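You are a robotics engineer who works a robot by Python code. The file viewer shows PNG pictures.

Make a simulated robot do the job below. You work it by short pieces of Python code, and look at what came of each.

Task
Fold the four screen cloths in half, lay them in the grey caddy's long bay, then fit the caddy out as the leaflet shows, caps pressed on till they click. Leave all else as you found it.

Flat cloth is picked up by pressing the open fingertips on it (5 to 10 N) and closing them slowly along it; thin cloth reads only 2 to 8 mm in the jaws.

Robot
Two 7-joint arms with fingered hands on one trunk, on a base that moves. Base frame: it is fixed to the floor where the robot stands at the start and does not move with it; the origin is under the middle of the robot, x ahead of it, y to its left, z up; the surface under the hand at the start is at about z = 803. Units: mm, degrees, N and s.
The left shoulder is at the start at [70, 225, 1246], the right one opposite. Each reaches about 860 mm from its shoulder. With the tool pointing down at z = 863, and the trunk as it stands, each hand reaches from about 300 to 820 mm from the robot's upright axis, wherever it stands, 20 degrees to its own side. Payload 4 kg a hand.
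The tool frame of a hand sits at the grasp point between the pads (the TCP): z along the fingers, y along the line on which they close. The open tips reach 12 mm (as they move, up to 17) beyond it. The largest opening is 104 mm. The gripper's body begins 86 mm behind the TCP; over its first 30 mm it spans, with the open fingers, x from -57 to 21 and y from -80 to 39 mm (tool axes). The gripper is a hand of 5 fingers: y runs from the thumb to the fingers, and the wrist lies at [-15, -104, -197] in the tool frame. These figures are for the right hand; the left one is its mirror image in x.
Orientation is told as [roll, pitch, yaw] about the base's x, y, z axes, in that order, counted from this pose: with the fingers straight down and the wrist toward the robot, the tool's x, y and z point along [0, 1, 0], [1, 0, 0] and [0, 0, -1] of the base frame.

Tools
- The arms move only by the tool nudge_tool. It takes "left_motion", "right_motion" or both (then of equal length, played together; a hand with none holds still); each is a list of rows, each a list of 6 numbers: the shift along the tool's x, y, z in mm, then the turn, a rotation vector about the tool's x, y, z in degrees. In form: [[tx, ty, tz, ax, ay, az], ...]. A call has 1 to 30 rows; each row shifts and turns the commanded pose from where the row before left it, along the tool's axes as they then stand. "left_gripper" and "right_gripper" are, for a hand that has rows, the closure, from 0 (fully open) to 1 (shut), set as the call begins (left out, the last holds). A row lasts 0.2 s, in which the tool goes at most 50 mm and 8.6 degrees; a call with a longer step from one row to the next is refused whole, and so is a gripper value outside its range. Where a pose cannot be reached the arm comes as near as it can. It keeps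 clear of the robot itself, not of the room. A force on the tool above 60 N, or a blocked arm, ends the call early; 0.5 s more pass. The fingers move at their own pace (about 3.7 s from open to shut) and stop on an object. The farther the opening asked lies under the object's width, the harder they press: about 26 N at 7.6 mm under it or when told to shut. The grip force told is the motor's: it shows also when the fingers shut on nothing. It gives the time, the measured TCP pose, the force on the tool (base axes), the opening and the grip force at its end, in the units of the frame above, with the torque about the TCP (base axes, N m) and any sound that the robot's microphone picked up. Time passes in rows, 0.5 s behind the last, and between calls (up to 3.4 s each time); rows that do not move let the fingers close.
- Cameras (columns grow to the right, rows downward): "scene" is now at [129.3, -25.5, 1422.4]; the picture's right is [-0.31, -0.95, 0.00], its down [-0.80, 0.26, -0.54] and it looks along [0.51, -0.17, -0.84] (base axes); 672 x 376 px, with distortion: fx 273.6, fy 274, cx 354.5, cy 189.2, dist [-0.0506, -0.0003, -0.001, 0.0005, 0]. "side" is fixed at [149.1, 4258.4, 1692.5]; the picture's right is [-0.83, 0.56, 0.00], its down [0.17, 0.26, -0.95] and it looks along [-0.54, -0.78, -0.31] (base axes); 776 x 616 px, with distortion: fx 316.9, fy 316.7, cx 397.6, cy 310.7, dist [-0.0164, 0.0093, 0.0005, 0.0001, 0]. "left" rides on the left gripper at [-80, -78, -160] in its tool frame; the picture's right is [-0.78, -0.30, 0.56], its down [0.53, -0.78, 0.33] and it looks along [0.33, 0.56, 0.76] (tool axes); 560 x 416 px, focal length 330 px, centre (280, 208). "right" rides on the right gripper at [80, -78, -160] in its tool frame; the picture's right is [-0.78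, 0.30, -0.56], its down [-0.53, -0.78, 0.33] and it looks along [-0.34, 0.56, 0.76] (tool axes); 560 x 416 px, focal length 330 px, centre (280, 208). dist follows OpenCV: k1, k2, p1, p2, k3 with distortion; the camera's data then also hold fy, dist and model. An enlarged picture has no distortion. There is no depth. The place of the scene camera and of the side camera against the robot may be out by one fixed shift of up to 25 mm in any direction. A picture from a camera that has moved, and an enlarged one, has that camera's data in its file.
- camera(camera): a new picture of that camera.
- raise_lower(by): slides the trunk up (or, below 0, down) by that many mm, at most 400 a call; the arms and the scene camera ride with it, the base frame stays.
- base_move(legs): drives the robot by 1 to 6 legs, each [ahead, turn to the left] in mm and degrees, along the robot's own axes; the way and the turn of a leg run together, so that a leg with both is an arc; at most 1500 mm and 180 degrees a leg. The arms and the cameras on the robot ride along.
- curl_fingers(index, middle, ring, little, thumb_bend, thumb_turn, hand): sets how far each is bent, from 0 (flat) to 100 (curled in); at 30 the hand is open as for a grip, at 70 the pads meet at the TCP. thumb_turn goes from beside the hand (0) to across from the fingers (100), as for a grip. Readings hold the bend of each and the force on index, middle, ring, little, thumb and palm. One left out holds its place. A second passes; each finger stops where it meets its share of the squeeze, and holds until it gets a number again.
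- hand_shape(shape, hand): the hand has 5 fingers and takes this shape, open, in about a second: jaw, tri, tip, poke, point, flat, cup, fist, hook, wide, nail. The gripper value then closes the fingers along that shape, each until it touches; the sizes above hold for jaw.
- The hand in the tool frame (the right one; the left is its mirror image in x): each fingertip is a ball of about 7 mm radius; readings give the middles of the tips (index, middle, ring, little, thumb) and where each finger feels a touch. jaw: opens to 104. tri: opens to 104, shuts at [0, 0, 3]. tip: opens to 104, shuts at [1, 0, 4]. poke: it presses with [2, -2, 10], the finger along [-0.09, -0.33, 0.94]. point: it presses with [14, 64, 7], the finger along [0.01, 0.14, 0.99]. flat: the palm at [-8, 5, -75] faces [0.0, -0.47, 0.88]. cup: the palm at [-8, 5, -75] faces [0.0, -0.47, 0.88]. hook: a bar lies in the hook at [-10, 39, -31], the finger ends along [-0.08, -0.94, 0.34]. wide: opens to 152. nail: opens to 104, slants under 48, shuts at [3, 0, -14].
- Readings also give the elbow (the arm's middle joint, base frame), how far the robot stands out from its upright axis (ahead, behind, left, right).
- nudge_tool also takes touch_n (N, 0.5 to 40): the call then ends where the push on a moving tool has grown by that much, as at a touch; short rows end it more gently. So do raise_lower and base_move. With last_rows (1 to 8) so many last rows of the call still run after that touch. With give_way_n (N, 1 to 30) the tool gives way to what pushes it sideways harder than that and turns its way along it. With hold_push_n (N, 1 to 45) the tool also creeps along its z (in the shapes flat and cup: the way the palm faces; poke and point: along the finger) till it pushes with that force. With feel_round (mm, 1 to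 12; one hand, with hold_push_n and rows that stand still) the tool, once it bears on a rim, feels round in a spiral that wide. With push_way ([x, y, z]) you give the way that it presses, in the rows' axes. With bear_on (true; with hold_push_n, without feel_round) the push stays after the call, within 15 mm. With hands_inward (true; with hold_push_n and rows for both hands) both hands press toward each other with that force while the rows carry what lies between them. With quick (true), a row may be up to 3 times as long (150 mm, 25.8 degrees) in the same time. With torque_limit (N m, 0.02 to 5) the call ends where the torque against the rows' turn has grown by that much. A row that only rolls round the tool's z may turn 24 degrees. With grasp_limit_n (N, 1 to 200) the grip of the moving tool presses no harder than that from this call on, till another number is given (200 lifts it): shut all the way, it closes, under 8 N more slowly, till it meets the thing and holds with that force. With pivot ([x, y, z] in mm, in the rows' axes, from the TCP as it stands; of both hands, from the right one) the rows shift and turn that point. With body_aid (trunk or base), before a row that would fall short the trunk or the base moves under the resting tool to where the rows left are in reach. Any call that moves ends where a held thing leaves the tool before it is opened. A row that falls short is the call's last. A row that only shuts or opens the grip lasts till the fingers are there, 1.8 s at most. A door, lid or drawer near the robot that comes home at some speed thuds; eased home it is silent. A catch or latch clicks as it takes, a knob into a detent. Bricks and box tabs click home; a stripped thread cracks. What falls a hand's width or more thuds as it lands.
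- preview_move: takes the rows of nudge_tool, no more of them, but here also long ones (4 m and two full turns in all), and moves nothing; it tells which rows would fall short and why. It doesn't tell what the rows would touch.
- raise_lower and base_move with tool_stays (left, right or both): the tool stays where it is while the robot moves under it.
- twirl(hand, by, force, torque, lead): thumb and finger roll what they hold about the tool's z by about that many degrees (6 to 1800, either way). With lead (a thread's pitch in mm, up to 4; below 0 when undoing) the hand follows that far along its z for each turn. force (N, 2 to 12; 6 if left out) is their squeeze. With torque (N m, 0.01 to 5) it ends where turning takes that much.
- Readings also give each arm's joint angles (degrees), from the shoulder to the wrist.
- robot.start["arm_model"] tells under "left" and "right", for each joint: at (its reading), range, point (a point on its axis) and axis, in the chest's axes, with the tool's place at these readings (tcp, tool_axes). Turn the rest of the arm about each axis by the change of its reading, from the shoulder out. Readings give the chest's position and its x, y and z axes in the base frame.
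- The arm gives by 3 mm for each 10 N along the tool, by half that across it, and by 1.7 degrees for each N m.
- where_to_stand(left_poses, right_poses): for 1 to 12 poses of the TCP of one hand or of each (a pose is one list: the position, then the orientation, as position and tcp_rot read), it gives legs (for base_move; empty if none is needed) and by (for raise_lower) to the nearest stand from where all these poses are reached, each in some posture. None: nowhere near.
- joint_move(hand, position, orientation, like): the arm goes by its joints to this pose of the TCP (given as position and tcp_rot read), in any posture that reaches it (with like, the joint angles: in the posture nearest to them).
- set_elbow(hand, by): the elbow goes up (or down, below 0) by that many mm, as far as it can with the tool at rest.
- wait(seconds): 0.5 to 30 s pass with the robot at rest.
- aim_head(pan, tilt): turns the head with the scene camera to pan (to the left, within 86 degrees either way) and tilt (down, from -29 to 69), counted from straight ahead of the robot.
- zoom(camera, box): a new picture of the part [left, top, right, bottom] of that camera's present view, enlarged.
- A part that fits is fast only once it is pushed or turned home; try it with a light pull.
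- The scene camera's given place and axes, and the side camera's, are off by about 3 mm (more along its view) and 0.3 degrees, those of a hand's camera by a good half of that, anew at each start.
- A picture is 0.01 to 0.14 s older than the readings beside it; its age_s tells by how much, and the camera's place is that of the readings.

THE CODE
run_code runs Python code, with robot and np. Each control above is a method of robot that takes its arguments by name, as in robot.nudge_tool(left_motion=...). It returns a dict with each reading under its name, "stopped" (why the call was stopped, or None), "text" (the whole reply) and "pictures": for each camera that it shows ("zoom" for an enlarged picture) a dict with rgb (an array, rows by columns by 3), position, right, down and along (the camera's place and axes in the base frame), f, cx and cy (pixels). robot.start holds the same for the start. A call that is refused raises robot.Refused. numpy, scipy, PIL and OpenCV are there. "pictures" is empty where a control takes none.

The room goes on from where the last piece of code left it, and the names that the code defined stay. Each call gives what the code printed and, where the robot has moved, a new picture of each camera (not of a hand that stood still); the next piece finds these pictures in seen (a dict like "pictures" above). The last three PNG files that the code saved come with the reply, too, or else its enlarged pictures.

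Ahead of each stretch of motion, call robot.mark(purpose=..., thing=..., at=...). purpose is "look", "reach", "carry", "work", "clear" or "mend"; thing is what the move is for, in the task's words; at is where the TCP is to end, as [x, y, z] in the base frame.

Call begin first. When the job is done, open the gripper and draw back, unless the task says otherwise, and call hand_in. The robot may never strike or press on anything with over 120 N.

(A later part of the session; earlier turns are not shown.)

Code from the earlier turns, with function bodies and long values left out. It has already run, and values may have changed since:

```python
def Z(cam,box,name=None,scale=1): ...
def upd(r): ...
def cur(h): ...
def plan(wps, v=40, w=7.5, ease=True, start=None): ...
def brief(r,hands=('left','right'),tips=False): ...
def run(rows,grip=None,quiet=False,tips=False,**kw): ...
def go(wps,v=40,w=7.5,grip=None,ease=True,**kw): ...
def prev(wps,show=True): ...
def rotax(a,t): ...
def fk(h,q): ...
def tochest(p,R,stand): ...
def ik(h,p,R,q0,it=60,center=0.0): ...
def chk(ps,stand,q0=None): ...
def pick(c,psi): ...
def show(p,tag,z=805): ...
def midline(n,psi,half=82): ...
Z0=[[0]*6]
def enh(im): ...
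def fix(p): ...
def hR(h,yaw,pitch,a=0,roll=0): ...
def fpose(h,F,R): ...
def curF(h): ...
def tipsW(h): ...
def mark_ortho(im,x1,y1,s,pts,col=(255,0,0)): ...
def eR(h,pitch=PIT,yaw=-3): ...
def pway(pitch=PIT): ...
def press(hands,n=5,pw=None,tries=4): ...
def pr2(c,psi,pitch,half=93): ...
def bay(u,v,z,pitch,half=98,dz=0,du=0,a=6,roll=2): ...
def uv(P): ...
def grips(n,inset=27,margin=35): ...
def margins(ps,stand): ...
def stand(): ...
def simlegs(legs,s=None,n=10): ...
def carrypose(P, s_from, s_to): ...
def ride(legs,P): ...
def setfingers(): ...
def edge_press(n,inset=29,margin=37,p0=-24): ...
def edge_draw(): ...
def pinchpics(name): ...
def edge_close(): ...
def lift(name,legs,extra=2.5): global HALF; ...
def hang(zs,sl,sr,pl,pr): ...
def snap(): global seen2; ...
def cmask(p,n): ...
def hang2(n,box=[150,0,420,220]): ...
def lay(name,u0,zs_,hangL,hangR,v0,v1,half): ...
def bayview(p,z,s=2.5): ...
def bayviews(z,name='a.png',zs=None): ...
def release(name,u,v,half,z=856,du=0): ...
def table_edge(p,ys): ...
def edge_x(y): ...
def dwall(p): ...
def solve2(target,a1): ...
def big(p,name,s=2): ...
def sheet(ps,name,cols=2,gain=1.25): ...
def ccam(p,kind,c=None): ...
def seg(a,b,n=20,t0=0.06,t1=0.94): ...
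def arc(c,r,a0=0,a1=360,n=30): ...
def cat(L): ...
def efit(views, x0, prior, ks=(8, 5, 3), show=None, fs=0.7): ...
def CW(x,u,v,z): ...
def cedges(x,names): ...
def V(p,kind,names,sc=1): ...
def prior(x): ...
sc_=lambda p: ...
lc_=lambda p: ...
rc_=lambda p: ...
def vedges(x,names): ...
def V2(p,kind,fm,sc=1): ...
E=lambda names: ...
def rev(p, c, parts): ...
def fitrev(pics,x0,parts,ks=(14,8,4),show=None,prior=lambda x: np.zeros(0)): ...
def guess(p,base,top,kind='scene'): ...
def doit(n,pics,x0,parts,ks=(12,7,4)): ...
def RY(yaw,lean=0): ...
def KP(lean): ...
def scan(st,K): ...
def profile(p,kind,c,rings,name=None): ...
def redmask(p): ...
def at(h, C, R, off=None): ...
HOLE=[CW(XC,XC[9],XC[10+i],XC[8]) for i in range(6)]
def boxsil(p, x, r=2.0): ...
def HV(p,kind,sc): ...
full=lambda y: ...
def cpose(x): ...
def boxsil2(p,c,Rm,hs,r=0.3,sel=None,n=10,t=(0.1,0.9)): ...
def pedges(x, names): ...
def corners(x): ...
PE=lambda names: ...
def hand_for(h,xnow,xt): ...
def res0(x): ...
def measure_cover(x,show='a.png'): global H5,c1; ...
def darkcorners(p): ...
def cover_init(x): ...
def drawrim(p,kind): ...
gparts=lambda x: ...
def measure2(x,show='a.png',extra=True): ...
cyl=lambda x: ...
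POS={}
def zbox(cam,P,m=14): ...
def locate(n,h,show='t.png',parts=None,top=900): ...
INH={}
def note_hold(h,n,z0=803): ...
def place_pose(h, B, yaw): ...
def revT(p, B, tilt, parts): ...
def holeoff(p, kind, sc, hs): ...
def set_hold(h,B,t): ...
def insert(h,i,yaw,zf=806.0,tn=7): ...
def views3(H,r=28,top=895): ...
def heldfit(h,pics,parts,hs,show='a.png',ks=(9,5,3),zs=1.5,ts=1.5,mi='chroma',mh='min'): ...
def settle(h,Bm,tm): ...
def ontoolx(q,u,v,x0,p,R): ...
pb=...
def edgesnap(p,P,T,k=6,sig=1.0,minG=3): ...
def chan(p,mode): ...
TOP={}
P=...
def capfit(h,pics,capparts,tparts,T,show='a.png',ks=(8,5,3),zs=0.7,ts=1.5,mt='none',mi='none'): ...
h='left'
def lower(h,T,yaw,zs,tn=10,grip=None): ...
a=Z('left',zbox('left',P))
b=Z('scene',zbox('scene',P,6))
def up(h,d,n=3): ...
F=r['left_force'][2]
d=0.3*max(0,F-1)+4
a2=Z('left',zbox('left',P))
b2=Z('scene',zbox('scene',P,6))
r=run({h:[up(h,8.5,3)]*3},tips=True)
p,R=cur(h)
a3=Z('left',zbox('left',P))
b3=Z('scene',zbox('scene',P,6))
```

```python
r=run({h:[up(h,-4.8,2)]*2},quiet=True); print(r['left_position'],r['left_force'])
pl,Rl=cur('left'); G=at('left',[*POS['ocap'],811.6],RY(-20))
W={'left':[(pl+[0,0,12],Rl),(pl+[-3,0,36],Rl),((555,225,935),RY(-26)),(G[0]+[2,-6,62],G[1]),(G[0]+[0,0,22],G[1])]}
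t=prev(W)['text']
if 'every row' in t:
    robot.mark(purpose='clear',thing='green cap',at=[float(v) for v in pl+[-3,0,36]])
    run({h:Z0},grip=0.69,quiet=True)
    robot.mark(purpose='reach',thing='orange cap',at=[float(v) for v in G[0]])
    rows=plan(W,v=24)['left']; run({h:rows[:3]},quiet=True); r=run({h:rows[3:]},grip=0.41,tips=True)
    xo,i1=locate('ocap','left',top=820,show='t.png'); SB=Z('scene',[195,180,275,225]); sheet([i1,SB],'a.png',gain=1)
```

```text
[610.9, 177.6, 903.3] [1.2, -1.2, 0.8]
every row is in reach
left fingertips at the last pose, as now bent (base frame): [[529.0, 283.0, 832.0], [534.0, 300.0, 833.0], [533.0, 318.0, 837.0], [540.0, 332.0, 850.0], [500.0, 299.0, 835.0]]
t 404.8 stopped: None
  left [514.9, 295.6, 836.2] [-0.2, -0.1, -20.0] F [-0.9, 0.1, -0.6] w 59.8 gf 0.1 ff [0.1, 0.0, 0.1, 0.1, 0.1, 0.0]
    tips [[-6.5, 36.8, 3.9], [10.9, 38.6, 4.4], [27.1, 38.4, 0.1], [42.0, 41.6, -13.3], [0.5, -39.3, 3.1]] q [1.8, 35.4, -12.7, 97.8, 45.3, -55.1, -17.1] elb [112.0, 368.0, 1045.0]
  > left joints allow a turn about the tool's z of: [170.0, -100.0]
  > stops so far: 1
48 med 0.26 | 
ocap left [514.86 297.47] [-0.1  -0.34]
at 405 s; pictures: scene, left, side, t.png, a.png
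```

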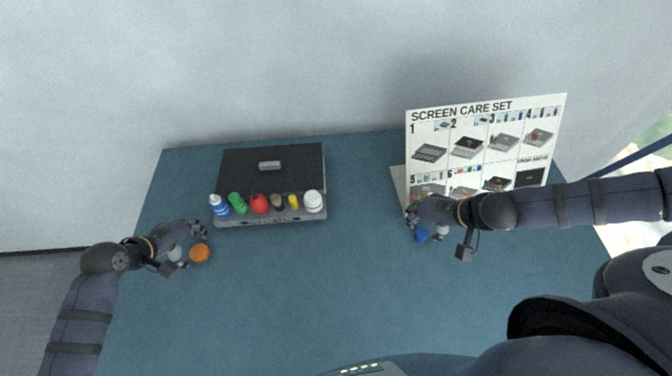

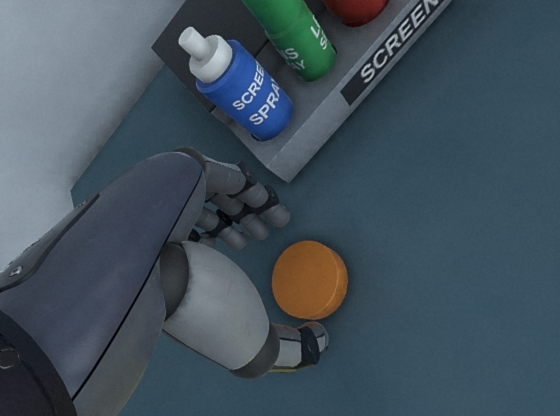

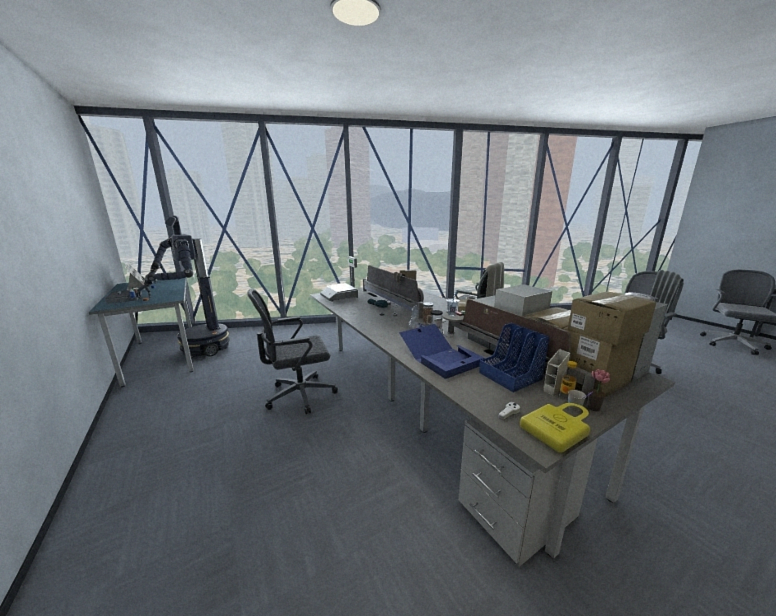

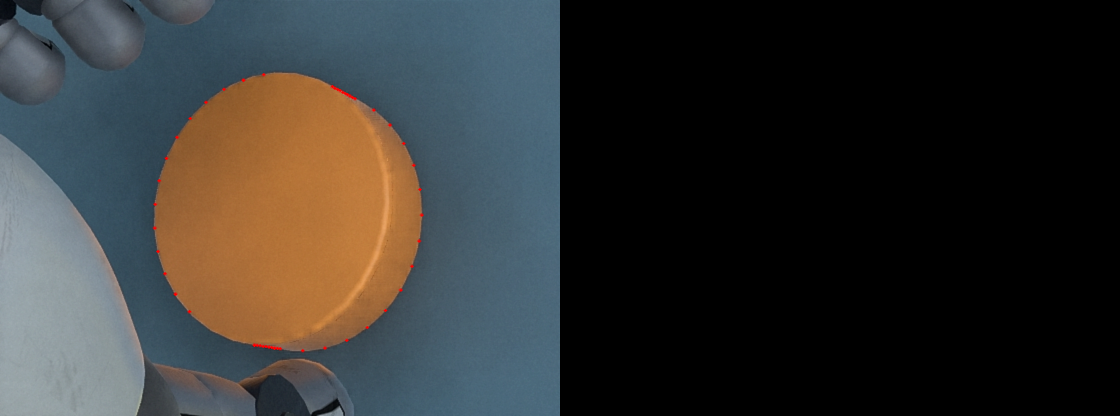

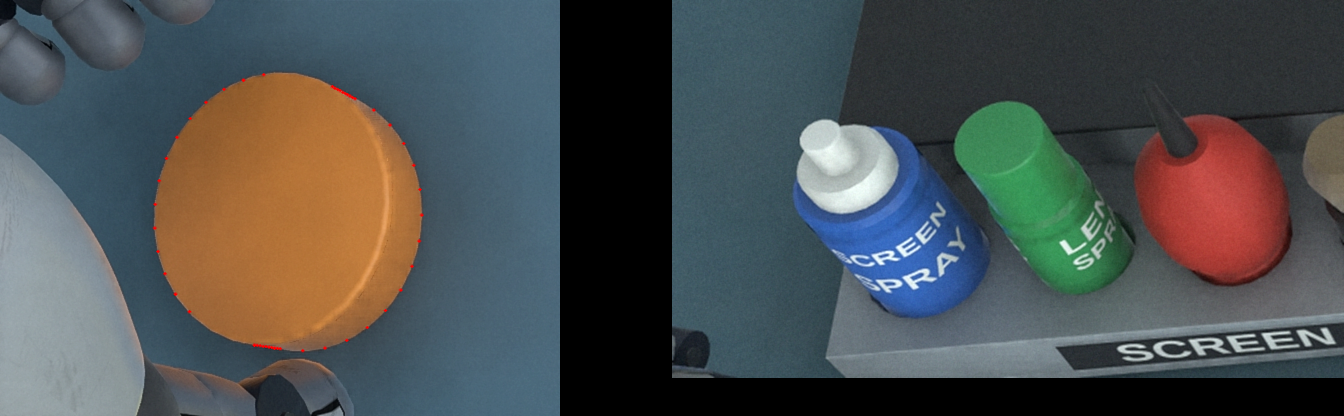

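```python
POS['ocap']=xo; G=at('left',[*xo,811.7],RY(-20)); h='left'
r=go({h:[G]},v=9,grip=0.45,quiet=True)
r=run({h:Z0},grip=0.68,tips=True); note_hold(h,'ocap'); print(INH[h],tipsW(h)[:,2])
T=HOLE[5][:2]+np.array([0.5,-0.1]); c=POS['ocap']
if r['left_finger forces'][4]>10 and min(r['left_finger forces'][:2])>2:
    W={h:[place_pose(h,[c[0],c[1]-6,835],-20),place_pose(h,[512,190,885],-21),place_pose(h,[535,30,900],-23),place_pose(h,[T[0]-8,T[1]+2,892],-24),place_pose(h,[T[0]+1,T[1],880],-24)]}
    t=prev(W)['text']
    if 'every row' in t:
        robot.mark(purpose='carry',thing='orange cap',at=[float(v) for v in place_pose(h,[T[0],T[1],868],-24)[0]])
        r=go(W,v=28,tips=True); P=np.vstack([arc([*T,z],30)[0] for z in (835,900)]); a=Z('left',zbox('left',P)); b=Z('scene',zbox('scene',P,6)); sheet([a,b],'a.png',gain=1.1)
```

```text
t 407.6 stopped: None
  left [514.2, 295.6, 816.0] [-0.1, -0.1, -20.1] F [-0.2, -1.2, 1.7] w 37.4 gf 20.7 ff [13.9, 8.5, 0.0, 0.0, 22.7, 0.0]
    tips [[-6.9, 29.0, 3.9], [11.4, 30.1, 3.7], [27.2, 24.3, -0.2], [42.0, 25.5, -12.1], [0.0, -24.4, 2.6]] q [1.7, 34.4, -13.6, 94.6, 45.3, -52.3, -19.0] elb [112.0, 363.0, 1041.0]
  > left joints allow a turn about the tool's z of: [170.0, -90.0]
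  > stops so far: 1
(array([ 2.  , -0.04, 13.  ]), array([-0.,  0., -1.])) [812.16 812.33 816.19 828.07 813.36]
every row is in reach
left fingertips at the last pose, as now bent (base frame): [[623.0, -34.0, 888.0], [632.0, -17.0, 888.0], [633.0, 0.0, 892.0], [640.0, 13.0, 904.0], [578.0, -6.0, 889.0]]
t 411.5 stopped: None
  left [599.6, -15.7, 891.4] [0.1, 0.2, -24.0] F [0.9, 1.3, 2.2] w 38.9 gf 19.3 ff [10.4, 6.7, 0.0, 0.0, 16.8, 0.0]
    tips [[-6.9, 29.0, 3.9], [11.1, 29.9, 3.9], [26.0, 23.4, 0.1], [42.0, 25.5, -12.1], [0.1, -25.5, 3.1]] q [28.8, 8.2, -48.9, 90.8, 16.0, -68.5, 18.4] elb [276.0, 236.0, 1034.0]
  > left joints allow a turn about the tool's z of: [120.0, -40.0]
  > stops so far: 1
at 412 s; pictures: scene, left, side, a.png
```

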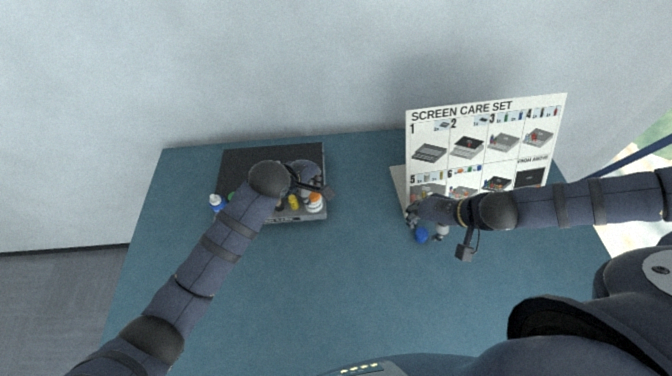

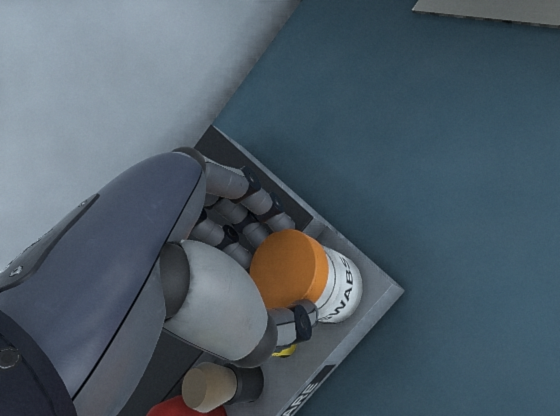

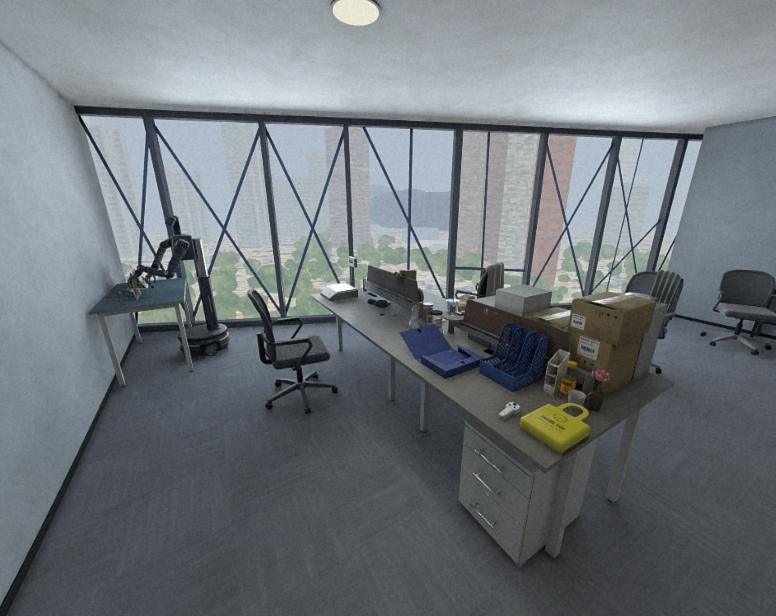

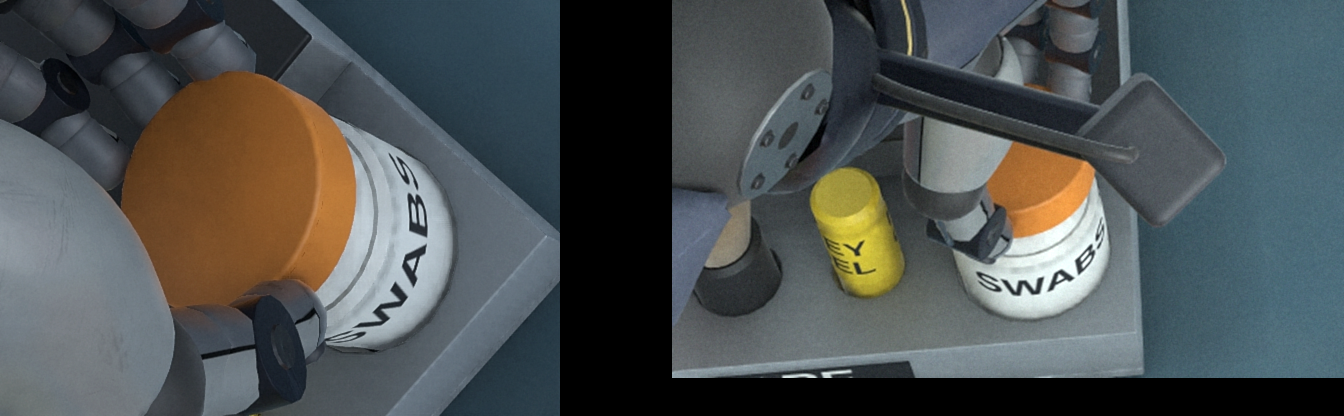

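```python
q=rc_(pb); led=efit([V2(chan(pb,'bright'),'right',lambda x:rev(q,POS['jar']+[0.2,-0.3],[('near',x[0],x[1],85)]),1.0)],[21.2,862.5],lambda x:np.zeros(0),ks=(4,3,2)); print('ledge inner',led)
zl_=led[1]+5.4
cp=[('arc',23.9,0,-25,75),('arc',23.6,14,85,170)]
Bm,tm=capfit('left',[(a,'left',1.2),(b,'scene',1)],(cp,[('arc',23.9,0,-25,65)]),([('arc',led[0],zl_,-25,60),('side',24.2,836,862,(1,))],[('arc',led[0],zl_,-20,55),('side',24.2,836,860,(1,))]),T,ks=(5,4,3),mt='bright',mi='chroma',ts=0.7)
```

```text
ledge inner [ 21.25 862.46]
  left target shift [1.97 0.21] cap off [ 1.96 -0.61] tilt [0.29 2.  ]
  scene target shift [ 0.69 -0.02] cap off [ 2.37 -0.66] tilt [0.28 0.2 ]
  cap base [601.63 -13.85 878.06] vs reckoned [ 1.29 -0.04 -0.35] off target [ 2.22 -0.57] tilt [0.26 1.62]
at 412 s; pictures: a.png
```

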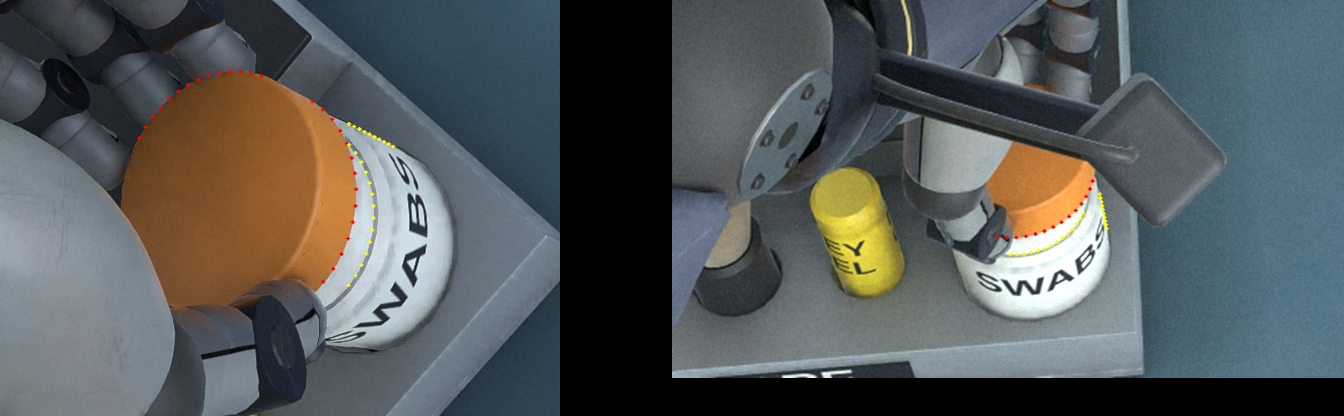

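```python
settle(h,np.array([T[0]+1.5,T[1]-0.7,0]),np.array([0.2,0.7]))
robot.mark(purpose='work',thing='orange cap',at=[float(v) for v in place_pose(h,[T[0],T[1],866],-24)[0]])
r=lower(h,T,-24,[878,877,874.5,872,869.5,867.5,866],tn=9)
p,R=cur(h); zb=(p+R@INH[h][0])[2]
a=Z('left',zbox('left',P)); b=Z('scene',zbox('scene',P,6)); ims=[a,b]
if zb<870.5:
    r=run({h:Z0*6},hold_push_n=20,tips=True); p,R=cur(h); print('base now',p+R@INH[h][0])
    ims+=[Z('left',zbox('left',P)),Z('scene',zbox('scene',P,6))]
sheet(ims,'a.png',gain=1.1)
```

```text
t 413.1 stopped: None
  left [598.9, -15.1, 881.1] [0.3, -0.7, -24.0] F [1.3, -0.8, 3.8] w 38.9 gf 19.6 ff [10.1, 6.7, 0.0, 0.0, 17.1, 0.1]
    tips [[-6.9, 29.0, 3.9], [11.1, 30.0, 4.0], [26.0, 23.4, 0.1], [42.0, 25.5, -12.1], [0.1, -25.5, 3.1]] q [27.7, 8.6, -49.2, 90.1, 14.9, -65.9, 18.4] elb [270.0, 237.0, 1031.0]
  > left joints allow a turn about the tool's z of: [120.0, -40.0]
  > stops so far: 1
base now [600.42 -13.43 868.12]
t 414.7 stopped: None
  left [599.0, -16.2, 878.1] [0.3, -1.5, -24.1] F [-1.4, 0.7, 20.6] w 39.2 gf 20.9 ff [11.7, 7.6, 0.1, 0.1, 21.5, 0.0]
    tips [[-5.9, 28.2, 3.7], [11.0, 28.3, 2.3], [26.0, 23.4, 0.1], [42.0, 25.5, -12.1], [0.1, -26.2, 2.8]] q [27.4, 8.5, -49.2, 89.3, 14.6, -64.3, 18.2] elb [269.0, 236.0, 1030.0]
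  > left joints allow a turn about the tool's z of: [110.0, -40.0]
  > heard: snap
  > stops so far: 1
base now [600.69 -14.6  865.14]
at 415 s; pictures: scene, left, side, a.png
```

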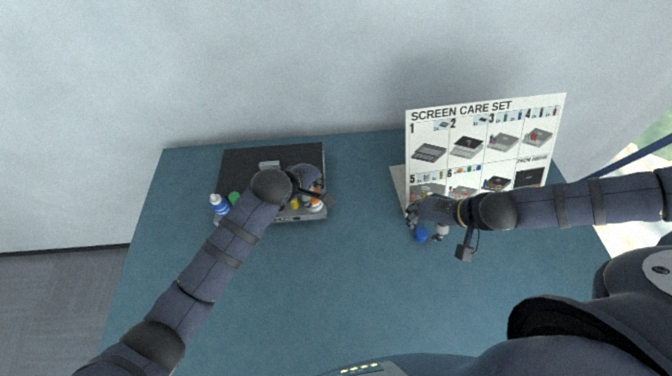

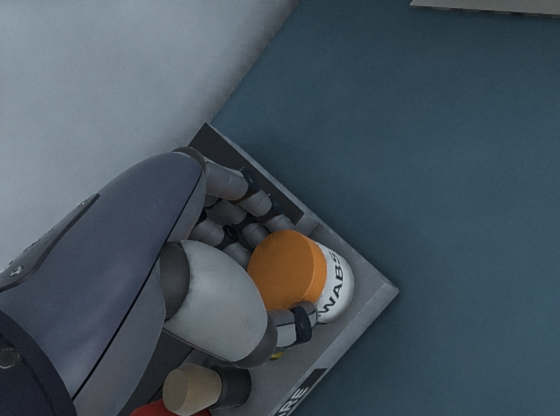

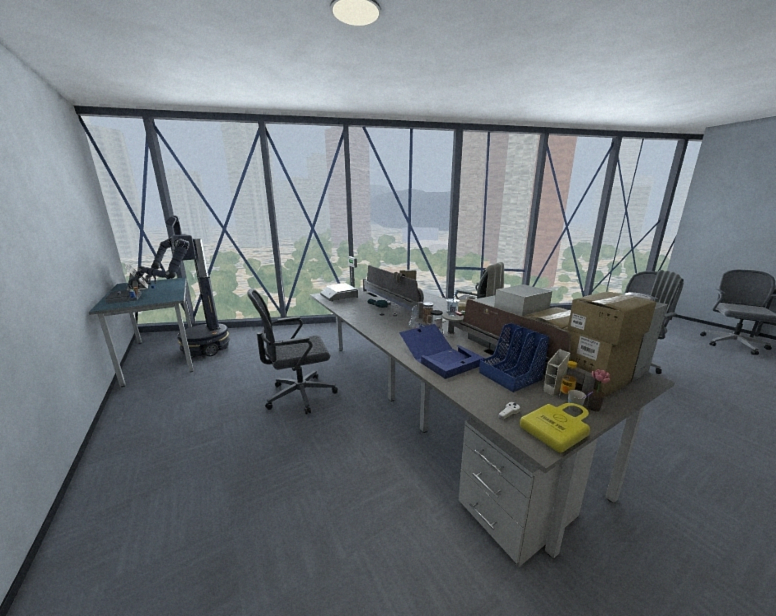

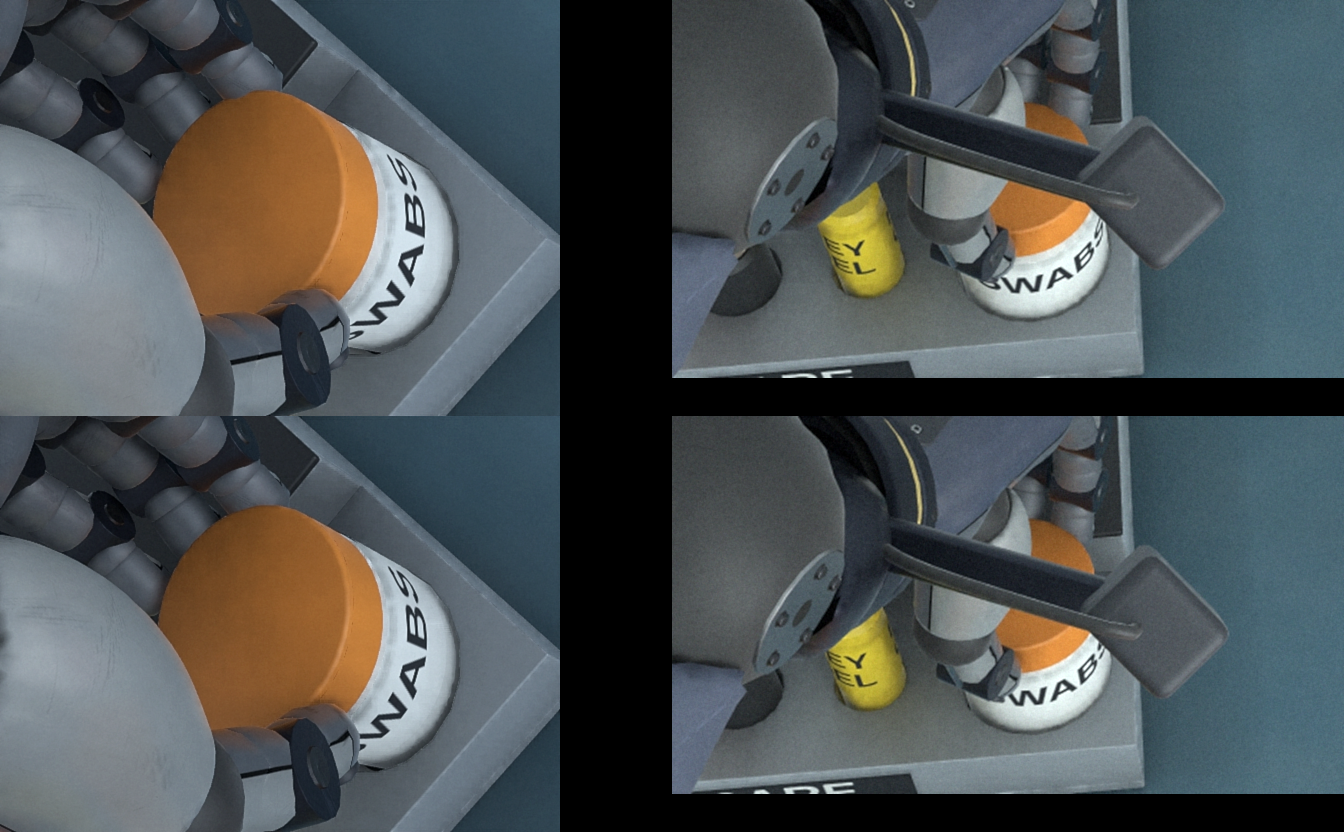

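```python
r=run({h:[up(h,17.5,4)]*4}); p,R=cur(h); print('base now',p+R@INH[h][0])
sheet(ims[2:]+[Z('left',zbox('left',P)),Z('scene',zbox('scene',P,6))],'a.png',gain=1.1)
```

```text
t 415.9 stopped: None
  left [598.9, -14.6, 883.6] [0.1, -0.7, -24.2] F [0.4, 0.4, -0.7] w 38.5 gf 18.1 ff [10.4, 6.8, 0.0, 0.1, 16.8, 0.1]
  > left joints allow a turn about the tool's z of: [120.0, -40.0]
  > stops so far: 1
base now [600.41 -12.97 870.62]
at 416 s; pictures: scene, left, side, a.png
```

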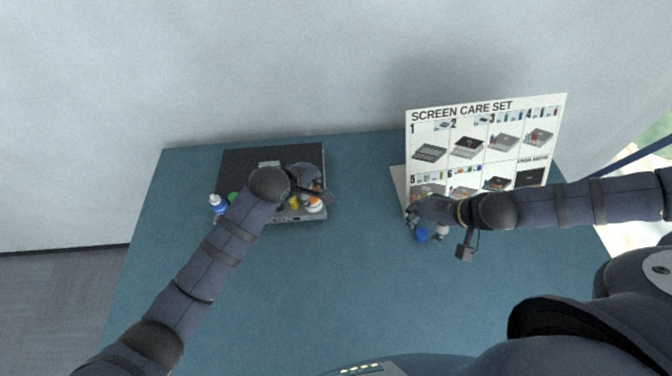

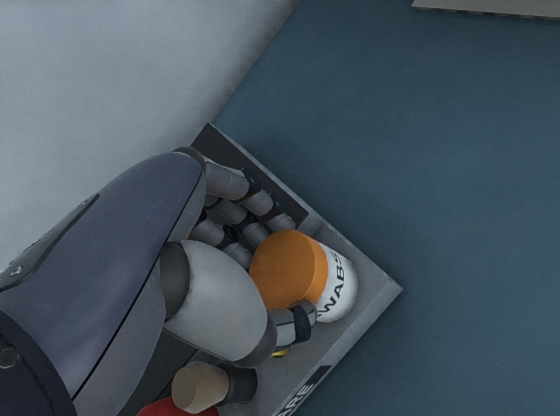

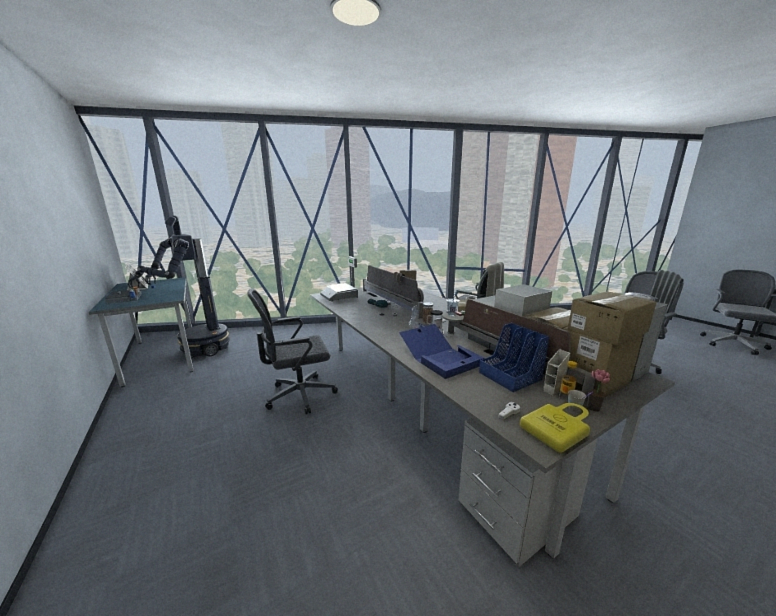

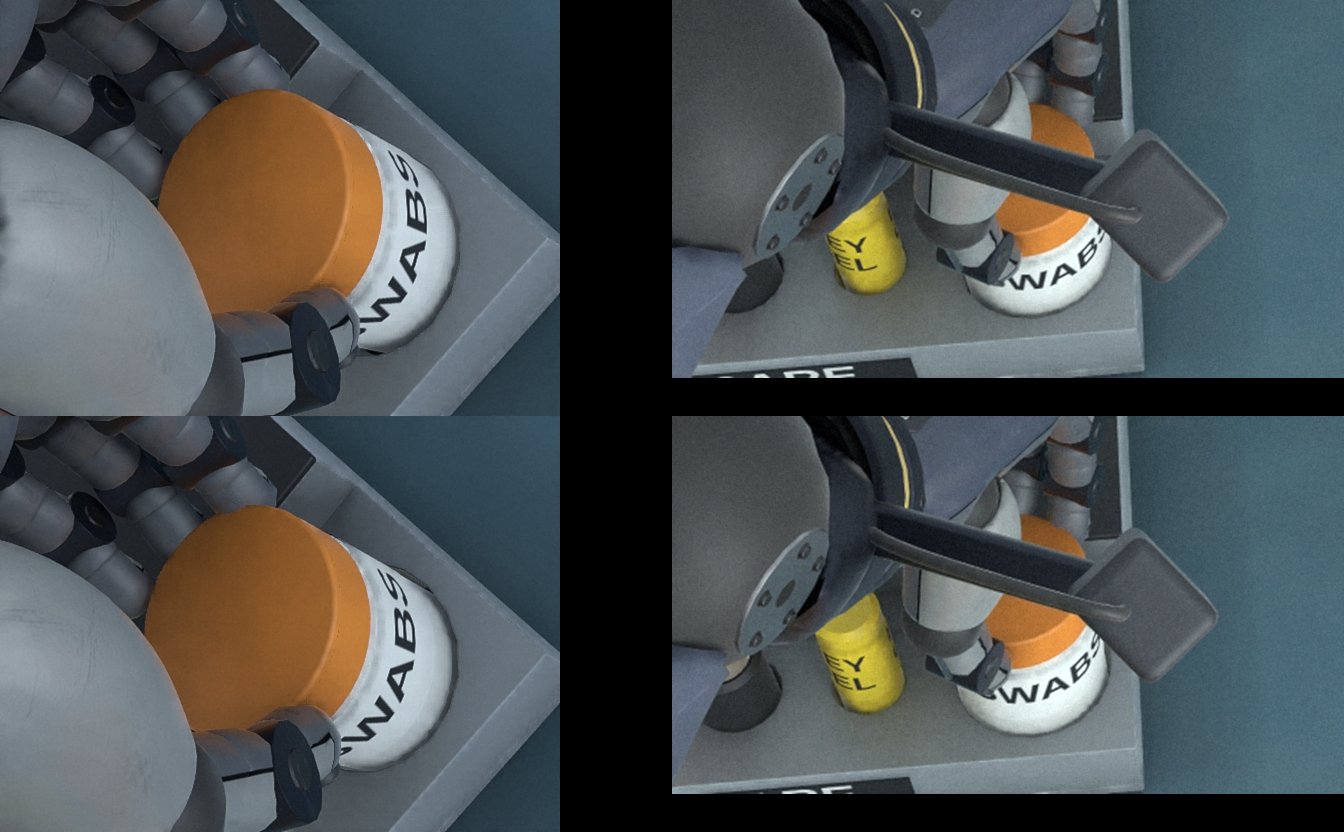

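```python
r=run({h:[up(h,-3.6,2)]*2},quiet=True); print(r['left_position'],r['left_force'])
xb,_=locate('bcap','right',top=836,show='t.png'); POS['bcap']=xb
pl,Rl=cur('left'); GR=at('right',[*xb,825],RY(42)); pr,Rr=cur('right'); REST=((470,385,925),RY(-42))
W={'left':[(pl+[0,0,12],Rl),(pl+[-8,0,38],Rl),((515,50,935),RY(-27)),((482,240,935),RY(-36)),REST],'right':[(pr,Rr),(pr+[0,0,-2],Rr),(GR[0]+[0,0,19],GR[1]),(GR[0]+[0,0,6],GR[1]),GR]}
t=prev(W)['text']
if 'every row' in t:
    robot.mark(purpose='clear',thing='orange cap',at=[float(v) for v in REST[0]])
    run({h:Z0},grip=0.5,quiet=True)
    r=go(W,v=32,grip={'left':0.3},tips=True)
    robot.mark(purpose='reach',thing='blue cap',at=[float(v) for v in GR[0]])
    h='right'; r=run({h:Z0},grip=0.83,tips=True); note_hold(h,'bcap'); print(INH[h])
    P=np.vstack([arc([*HOLE[0][:2],z],24)[0] for z in (830,925)]); LB=Z('left',zbox('left',P,8)); SB=Z('scene',[195,180,275,225])
    vw=[]
    for p,k,d in ((LB,'left',[1.1,0.4]),(SB,'scene',[0,0.2])):
        q=ccam(p,k); vw.append(V2(p,k,(lambda q,d:lambda x:rev(q,HOLE[0][:2]+x[:2]+d,[('far',x[2],x[3],70),('near',x[4],x[5],80),('near',x[6],x[7],50)]))(q,d),1))
    TB=efit(vw,TOP['blue'],lambda x:np.zeros(0),ks=(10,6,3),show='a.png'); print(TB)
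```

```text
[598.7, -15.3, 880.4] [-0.1, 0.9, -0.4]
47 med 0.66 | 
bcap right [ 471.24 -284.85] [ 0.15 -0.43]
every row is in reach
left fingertips at the last pose, as now bent (base frame): [[486.0, 361.0, 922.0], [498.0, 374.0, 922.0], [504.0, 390.0, 926.0], [515.0, 400.0, 938.0], [449.0, 402.0, 923.0]]
right fingertips at the last pose, as now bent (base frame): [[489.0, -258.0, 825.0], [500.0, -270.0, 825.0], [511.0, -282.0, 829.0], [522.0, -292.0, 841.0], [446.0, -304.0, 825.0]]
t 421.5 stopped: None
  left [468.2, 384.7, 925.8] [-0.2, -0.1, -41.5] F [-0.2, 1.2, 0.8] w 73.1 gf 0.1 ff [0.0, 0.0, 0.0, 0.1, 0.1, 0.0]
    tips [[-6.5, 42.8, 4.3], [11.4, 42.3, 5.2], [27.8, 44.3, 0.3], [43.2, 45.6, -12.9], [-0.4, -44.0, 2.3]] q [5.0, 68.0, -20.3, 98.1, 92.4, -50.9, -46.6] elb [97.0, 483.0, 1187.9]
  right [469.9, -283.1, 828.8] [-0.1, -0.1, 42.0] F [2.0, 0.0, 1.2] w 47.5 gf 0.0 ff [0.0, 0.0, 0.0, 0.0, 0.0, 0.0]
    tips [[6.0, 30.8, 3.8], [-10.6, 31.0, 4.0], [-27.0, 31.3, -0.1], [-42.4, 32.9, -12.1], [0.3, -32.4, 3.2]] q [39.2, 75.2, -94.7, 115.3, 4.8, -20.8, 59.7] elb [292.0, -567.0, 1234.0]
  > left joints allow a turn about the tool's z of: [150.0, -130.0]
  > right joints allow a turn about the tool's z of: [140.0, -30.0]
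  > stops so far: 1
t 422.8 stopped: None
  right [469.9, -283.1, 828.8] [-0.1, -0.1, 42.0] F [2.2, 0.2, 1.1] w 26.6 gf 9.5 ff [4.4, 3.7, 0.0, 0.1, 7.4, 0.0]
    tips [[5.5, 19.6, 4.1], [-10.4, 21.8, 4.4], [-27.0, 15.7, -0.1], [-41.0, 18.7, -12.1], [0.5, -20.1, 3.1]] q [39.2, 75.2, -94.8, 115.3, 4.8, -20.8, 59.7] elb [292.0, -567.0, 1234.0]
  > right joints allow a turn about the tool's z of: [140.0, -30.0]
  > stops so far: 1
(array([-2.15, -0.22, 25.8 ]), array([-0.,  0., -1.]))
42 med 0.12 | 42 med 0.14 | 
[ -1.58  -1.79   5.68 917.43  13.5  893.75  12.2  903.98]
at 423 s; pictures: scene, right, left, side, t.png, a.png
```

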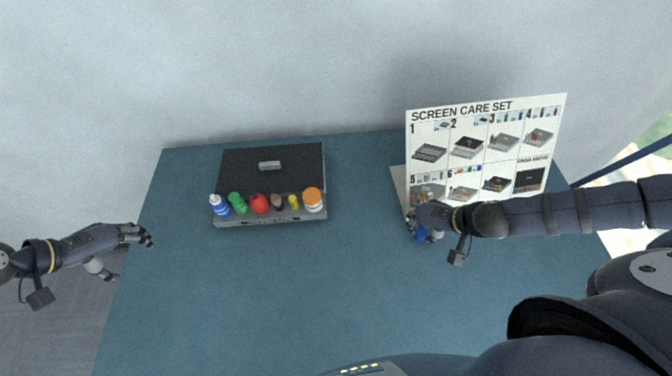

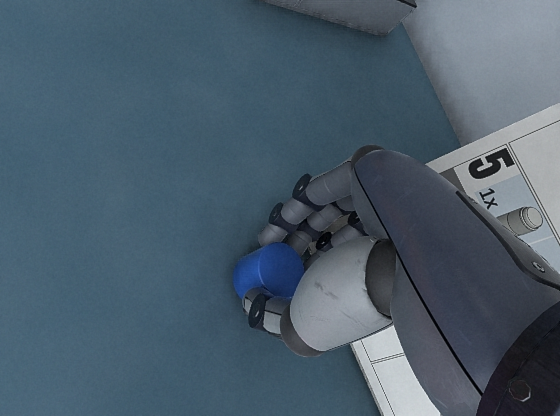

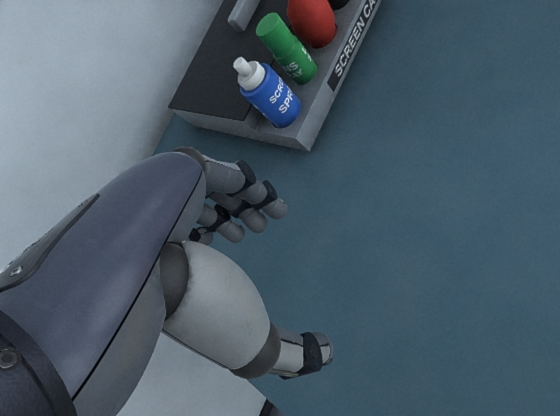

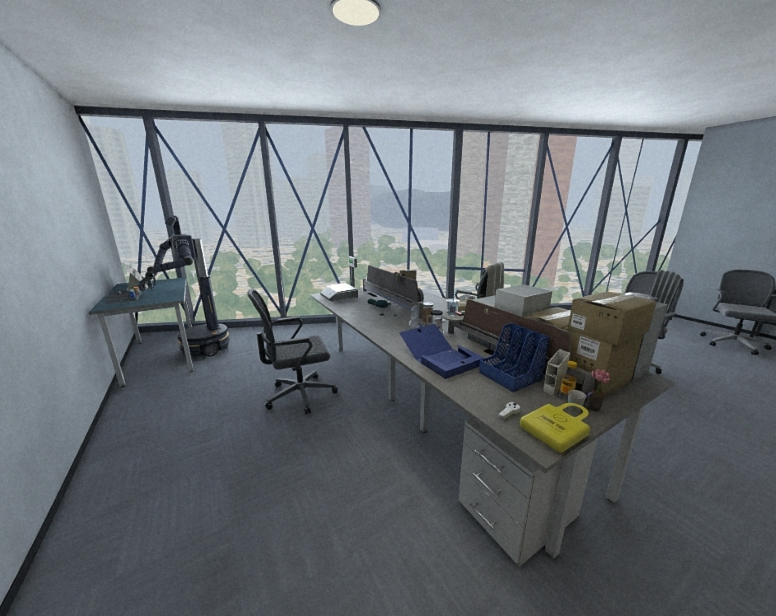

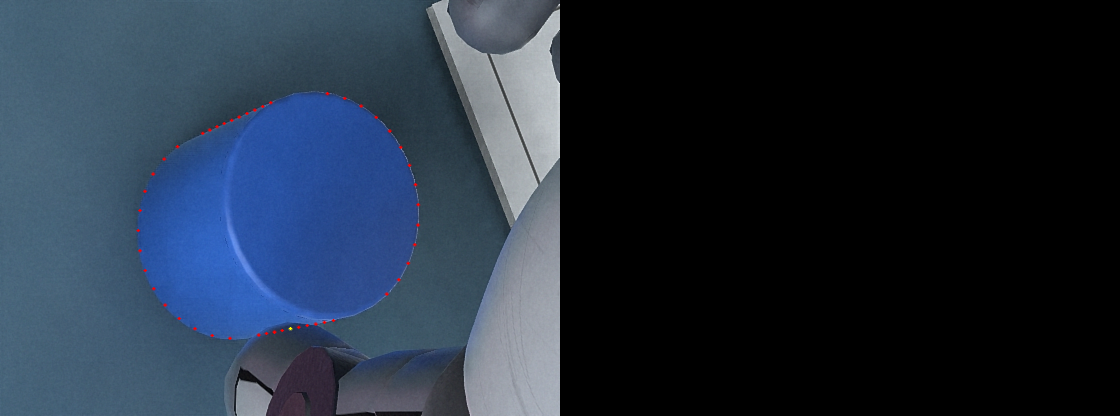

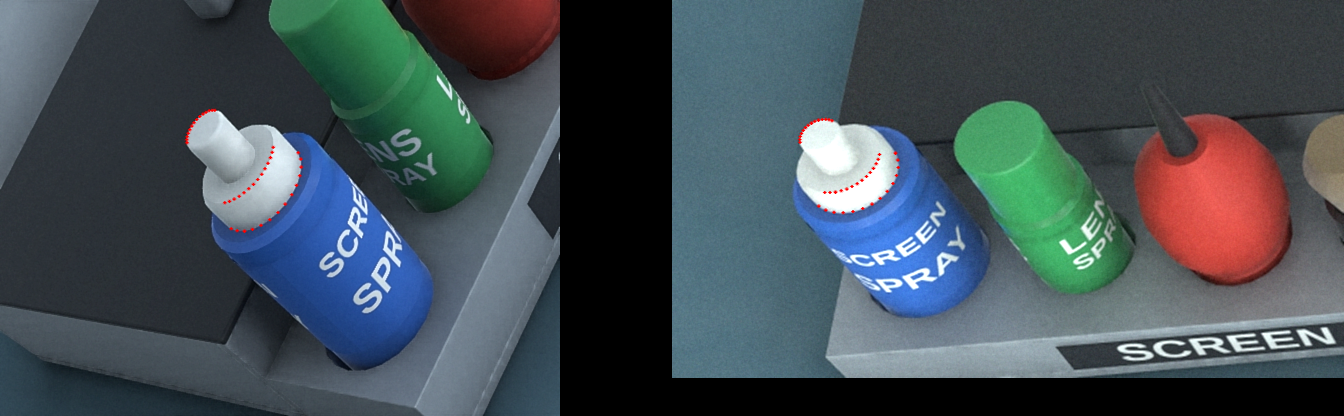

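```python
h='right'; T=HOLE[0][:2]+TB[:2]; c=POS['bcap']; YW=32
W={h:[place_pose(h,[c[0],c[1]+5,840],42),place_pose(h,[497,-150,895],36),place_pose(h,[540,90,935],33),place_pose(h,[T[0]-10,T[1]-10,938],YW),place_pose(h,[T[0]+1.5,T[1],923],YW),place_pose(h,[T[0]+1.5,T[1],907.5],YW)]}
t=prev(W)['text']
if 'every row' in t:
    robot.mark(purpose='carry',thing='blue cap',at=[float(v) for v in place_pose(h,[T[0],T[1],893],YW)[0]])
    r=go(W,v=30,grip=0.86,tips=True); P=np.vstack([arc([*T,z],24)[0] for z in (870,942)]); a=Z('right',zbox('right',P)); b=Z('scene',zbox('scene',P,6)); c=Z('left',zbox('left',P,8)); sheet([a,b,c],'a.png',gain=1.2)
```

```text
every row is in reach
right fingertips at the last pose, as now bent (base frame): [[627.0, 247.0, 928.0], [639.0, 234.0, 928.0], [642.0, 217.0, 933.0], [651.0, 205.0, 945.0], [597.0, 221.0, 929.0]]
t 427.9 stopped: None
  right [614.1, 231.1, 932.4] [-0.3, -0.2, 32.2] F [-0.4, -1.3, -0.2] w 24.5 gf 9.9 ff [4.4, 4.5, 0.1, 0.0, 8.4, 0.0]
    tips [[5.4, 17.2, 3.4], [-10.9, 20.6, 3.6], [-27.2, 13.6, 0.5], [-42.3, 15.4, -11.9], [0.5, -20.1, 3.1]] q [64.7, -12.7, -88.3, 55.2, 34.6, -58.4, 56.6] elb [451.0, -132.0, 1181.0]
  > right joints allow a turn about the tool's z of: [10.0, -60.0]
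  > stops so far: 1
at 428 s; pictures: scene, right, side, a.png
```

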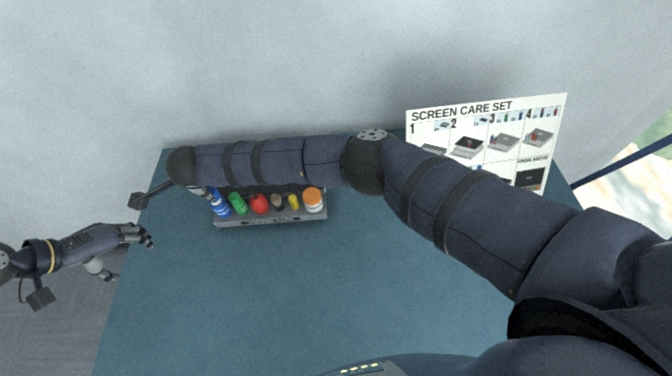

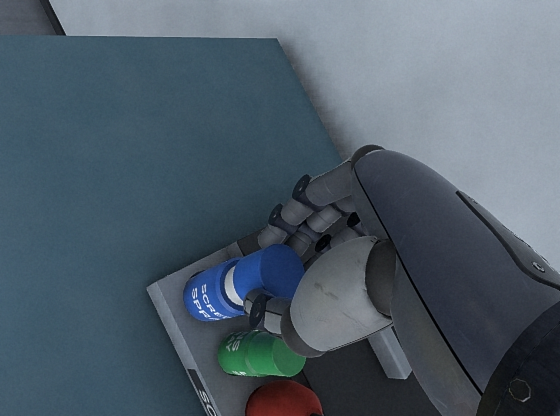

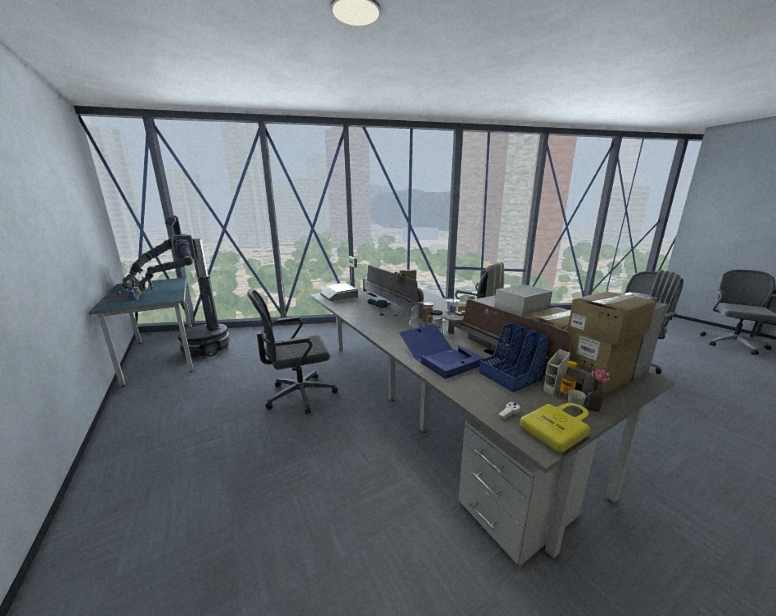

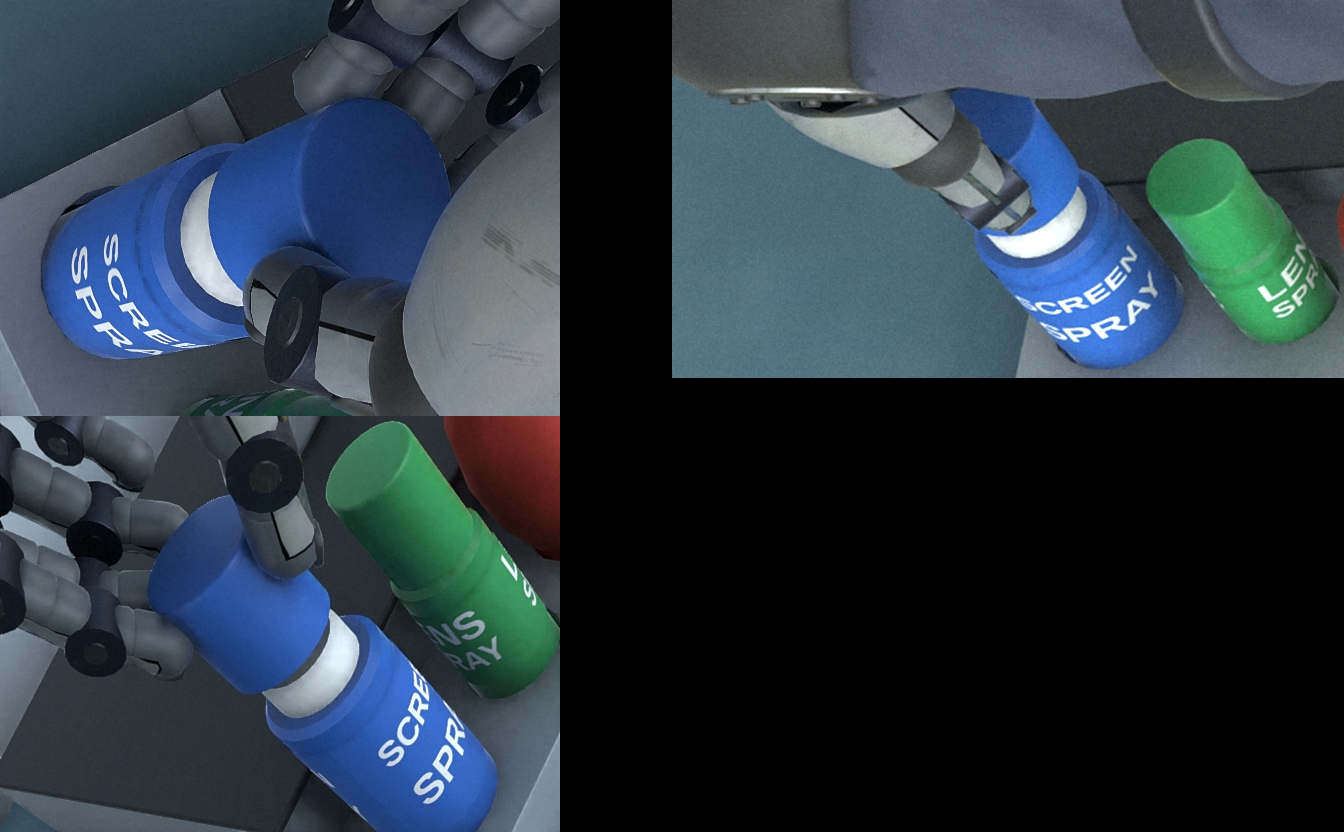

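```python
Bm,tm=capfit('right',[(a,'right',1.2),(b,'scene',1),(c,'left',1.3)],([('arc',16.5,0,-60,25),('side',16.5,6,27,(-1,)),('arc',16.2,29.6,-170,-95)],[('arc',16.5,0,0,60),('side',16.5,4,24,(1,))],[('near',16.5,0,70),('side',16.5,2,16,(-1,)),('far',16.2,29.6,50)]),([('arc',13.5,893.8,-50,40)],[('near',13.5,893.8,60)],[('near',13.5,893.8,60)]),T,mt='bright',mi='chroma',zs=1.5)
```

```text
right target shift [ 0.76 -0.71] cap off [ 2.53 -0.17] tilt [0.67 2.13]
  scene target shift [-0.11  0.02] cap off [3.08 0.45] tilt [1.35 0.28]
  left target shift [1.1  0.25] cap off [ 3.46 -1.03] tilt [ 0.9  -0.02]
  cap base [614.73 229.29 907.5 ] vs reckoned [-0.47  0.2   0.89] off target [ 2.02 -0.23] tilt [0.37 1.67]
at 428 s; pictures: a.png
```

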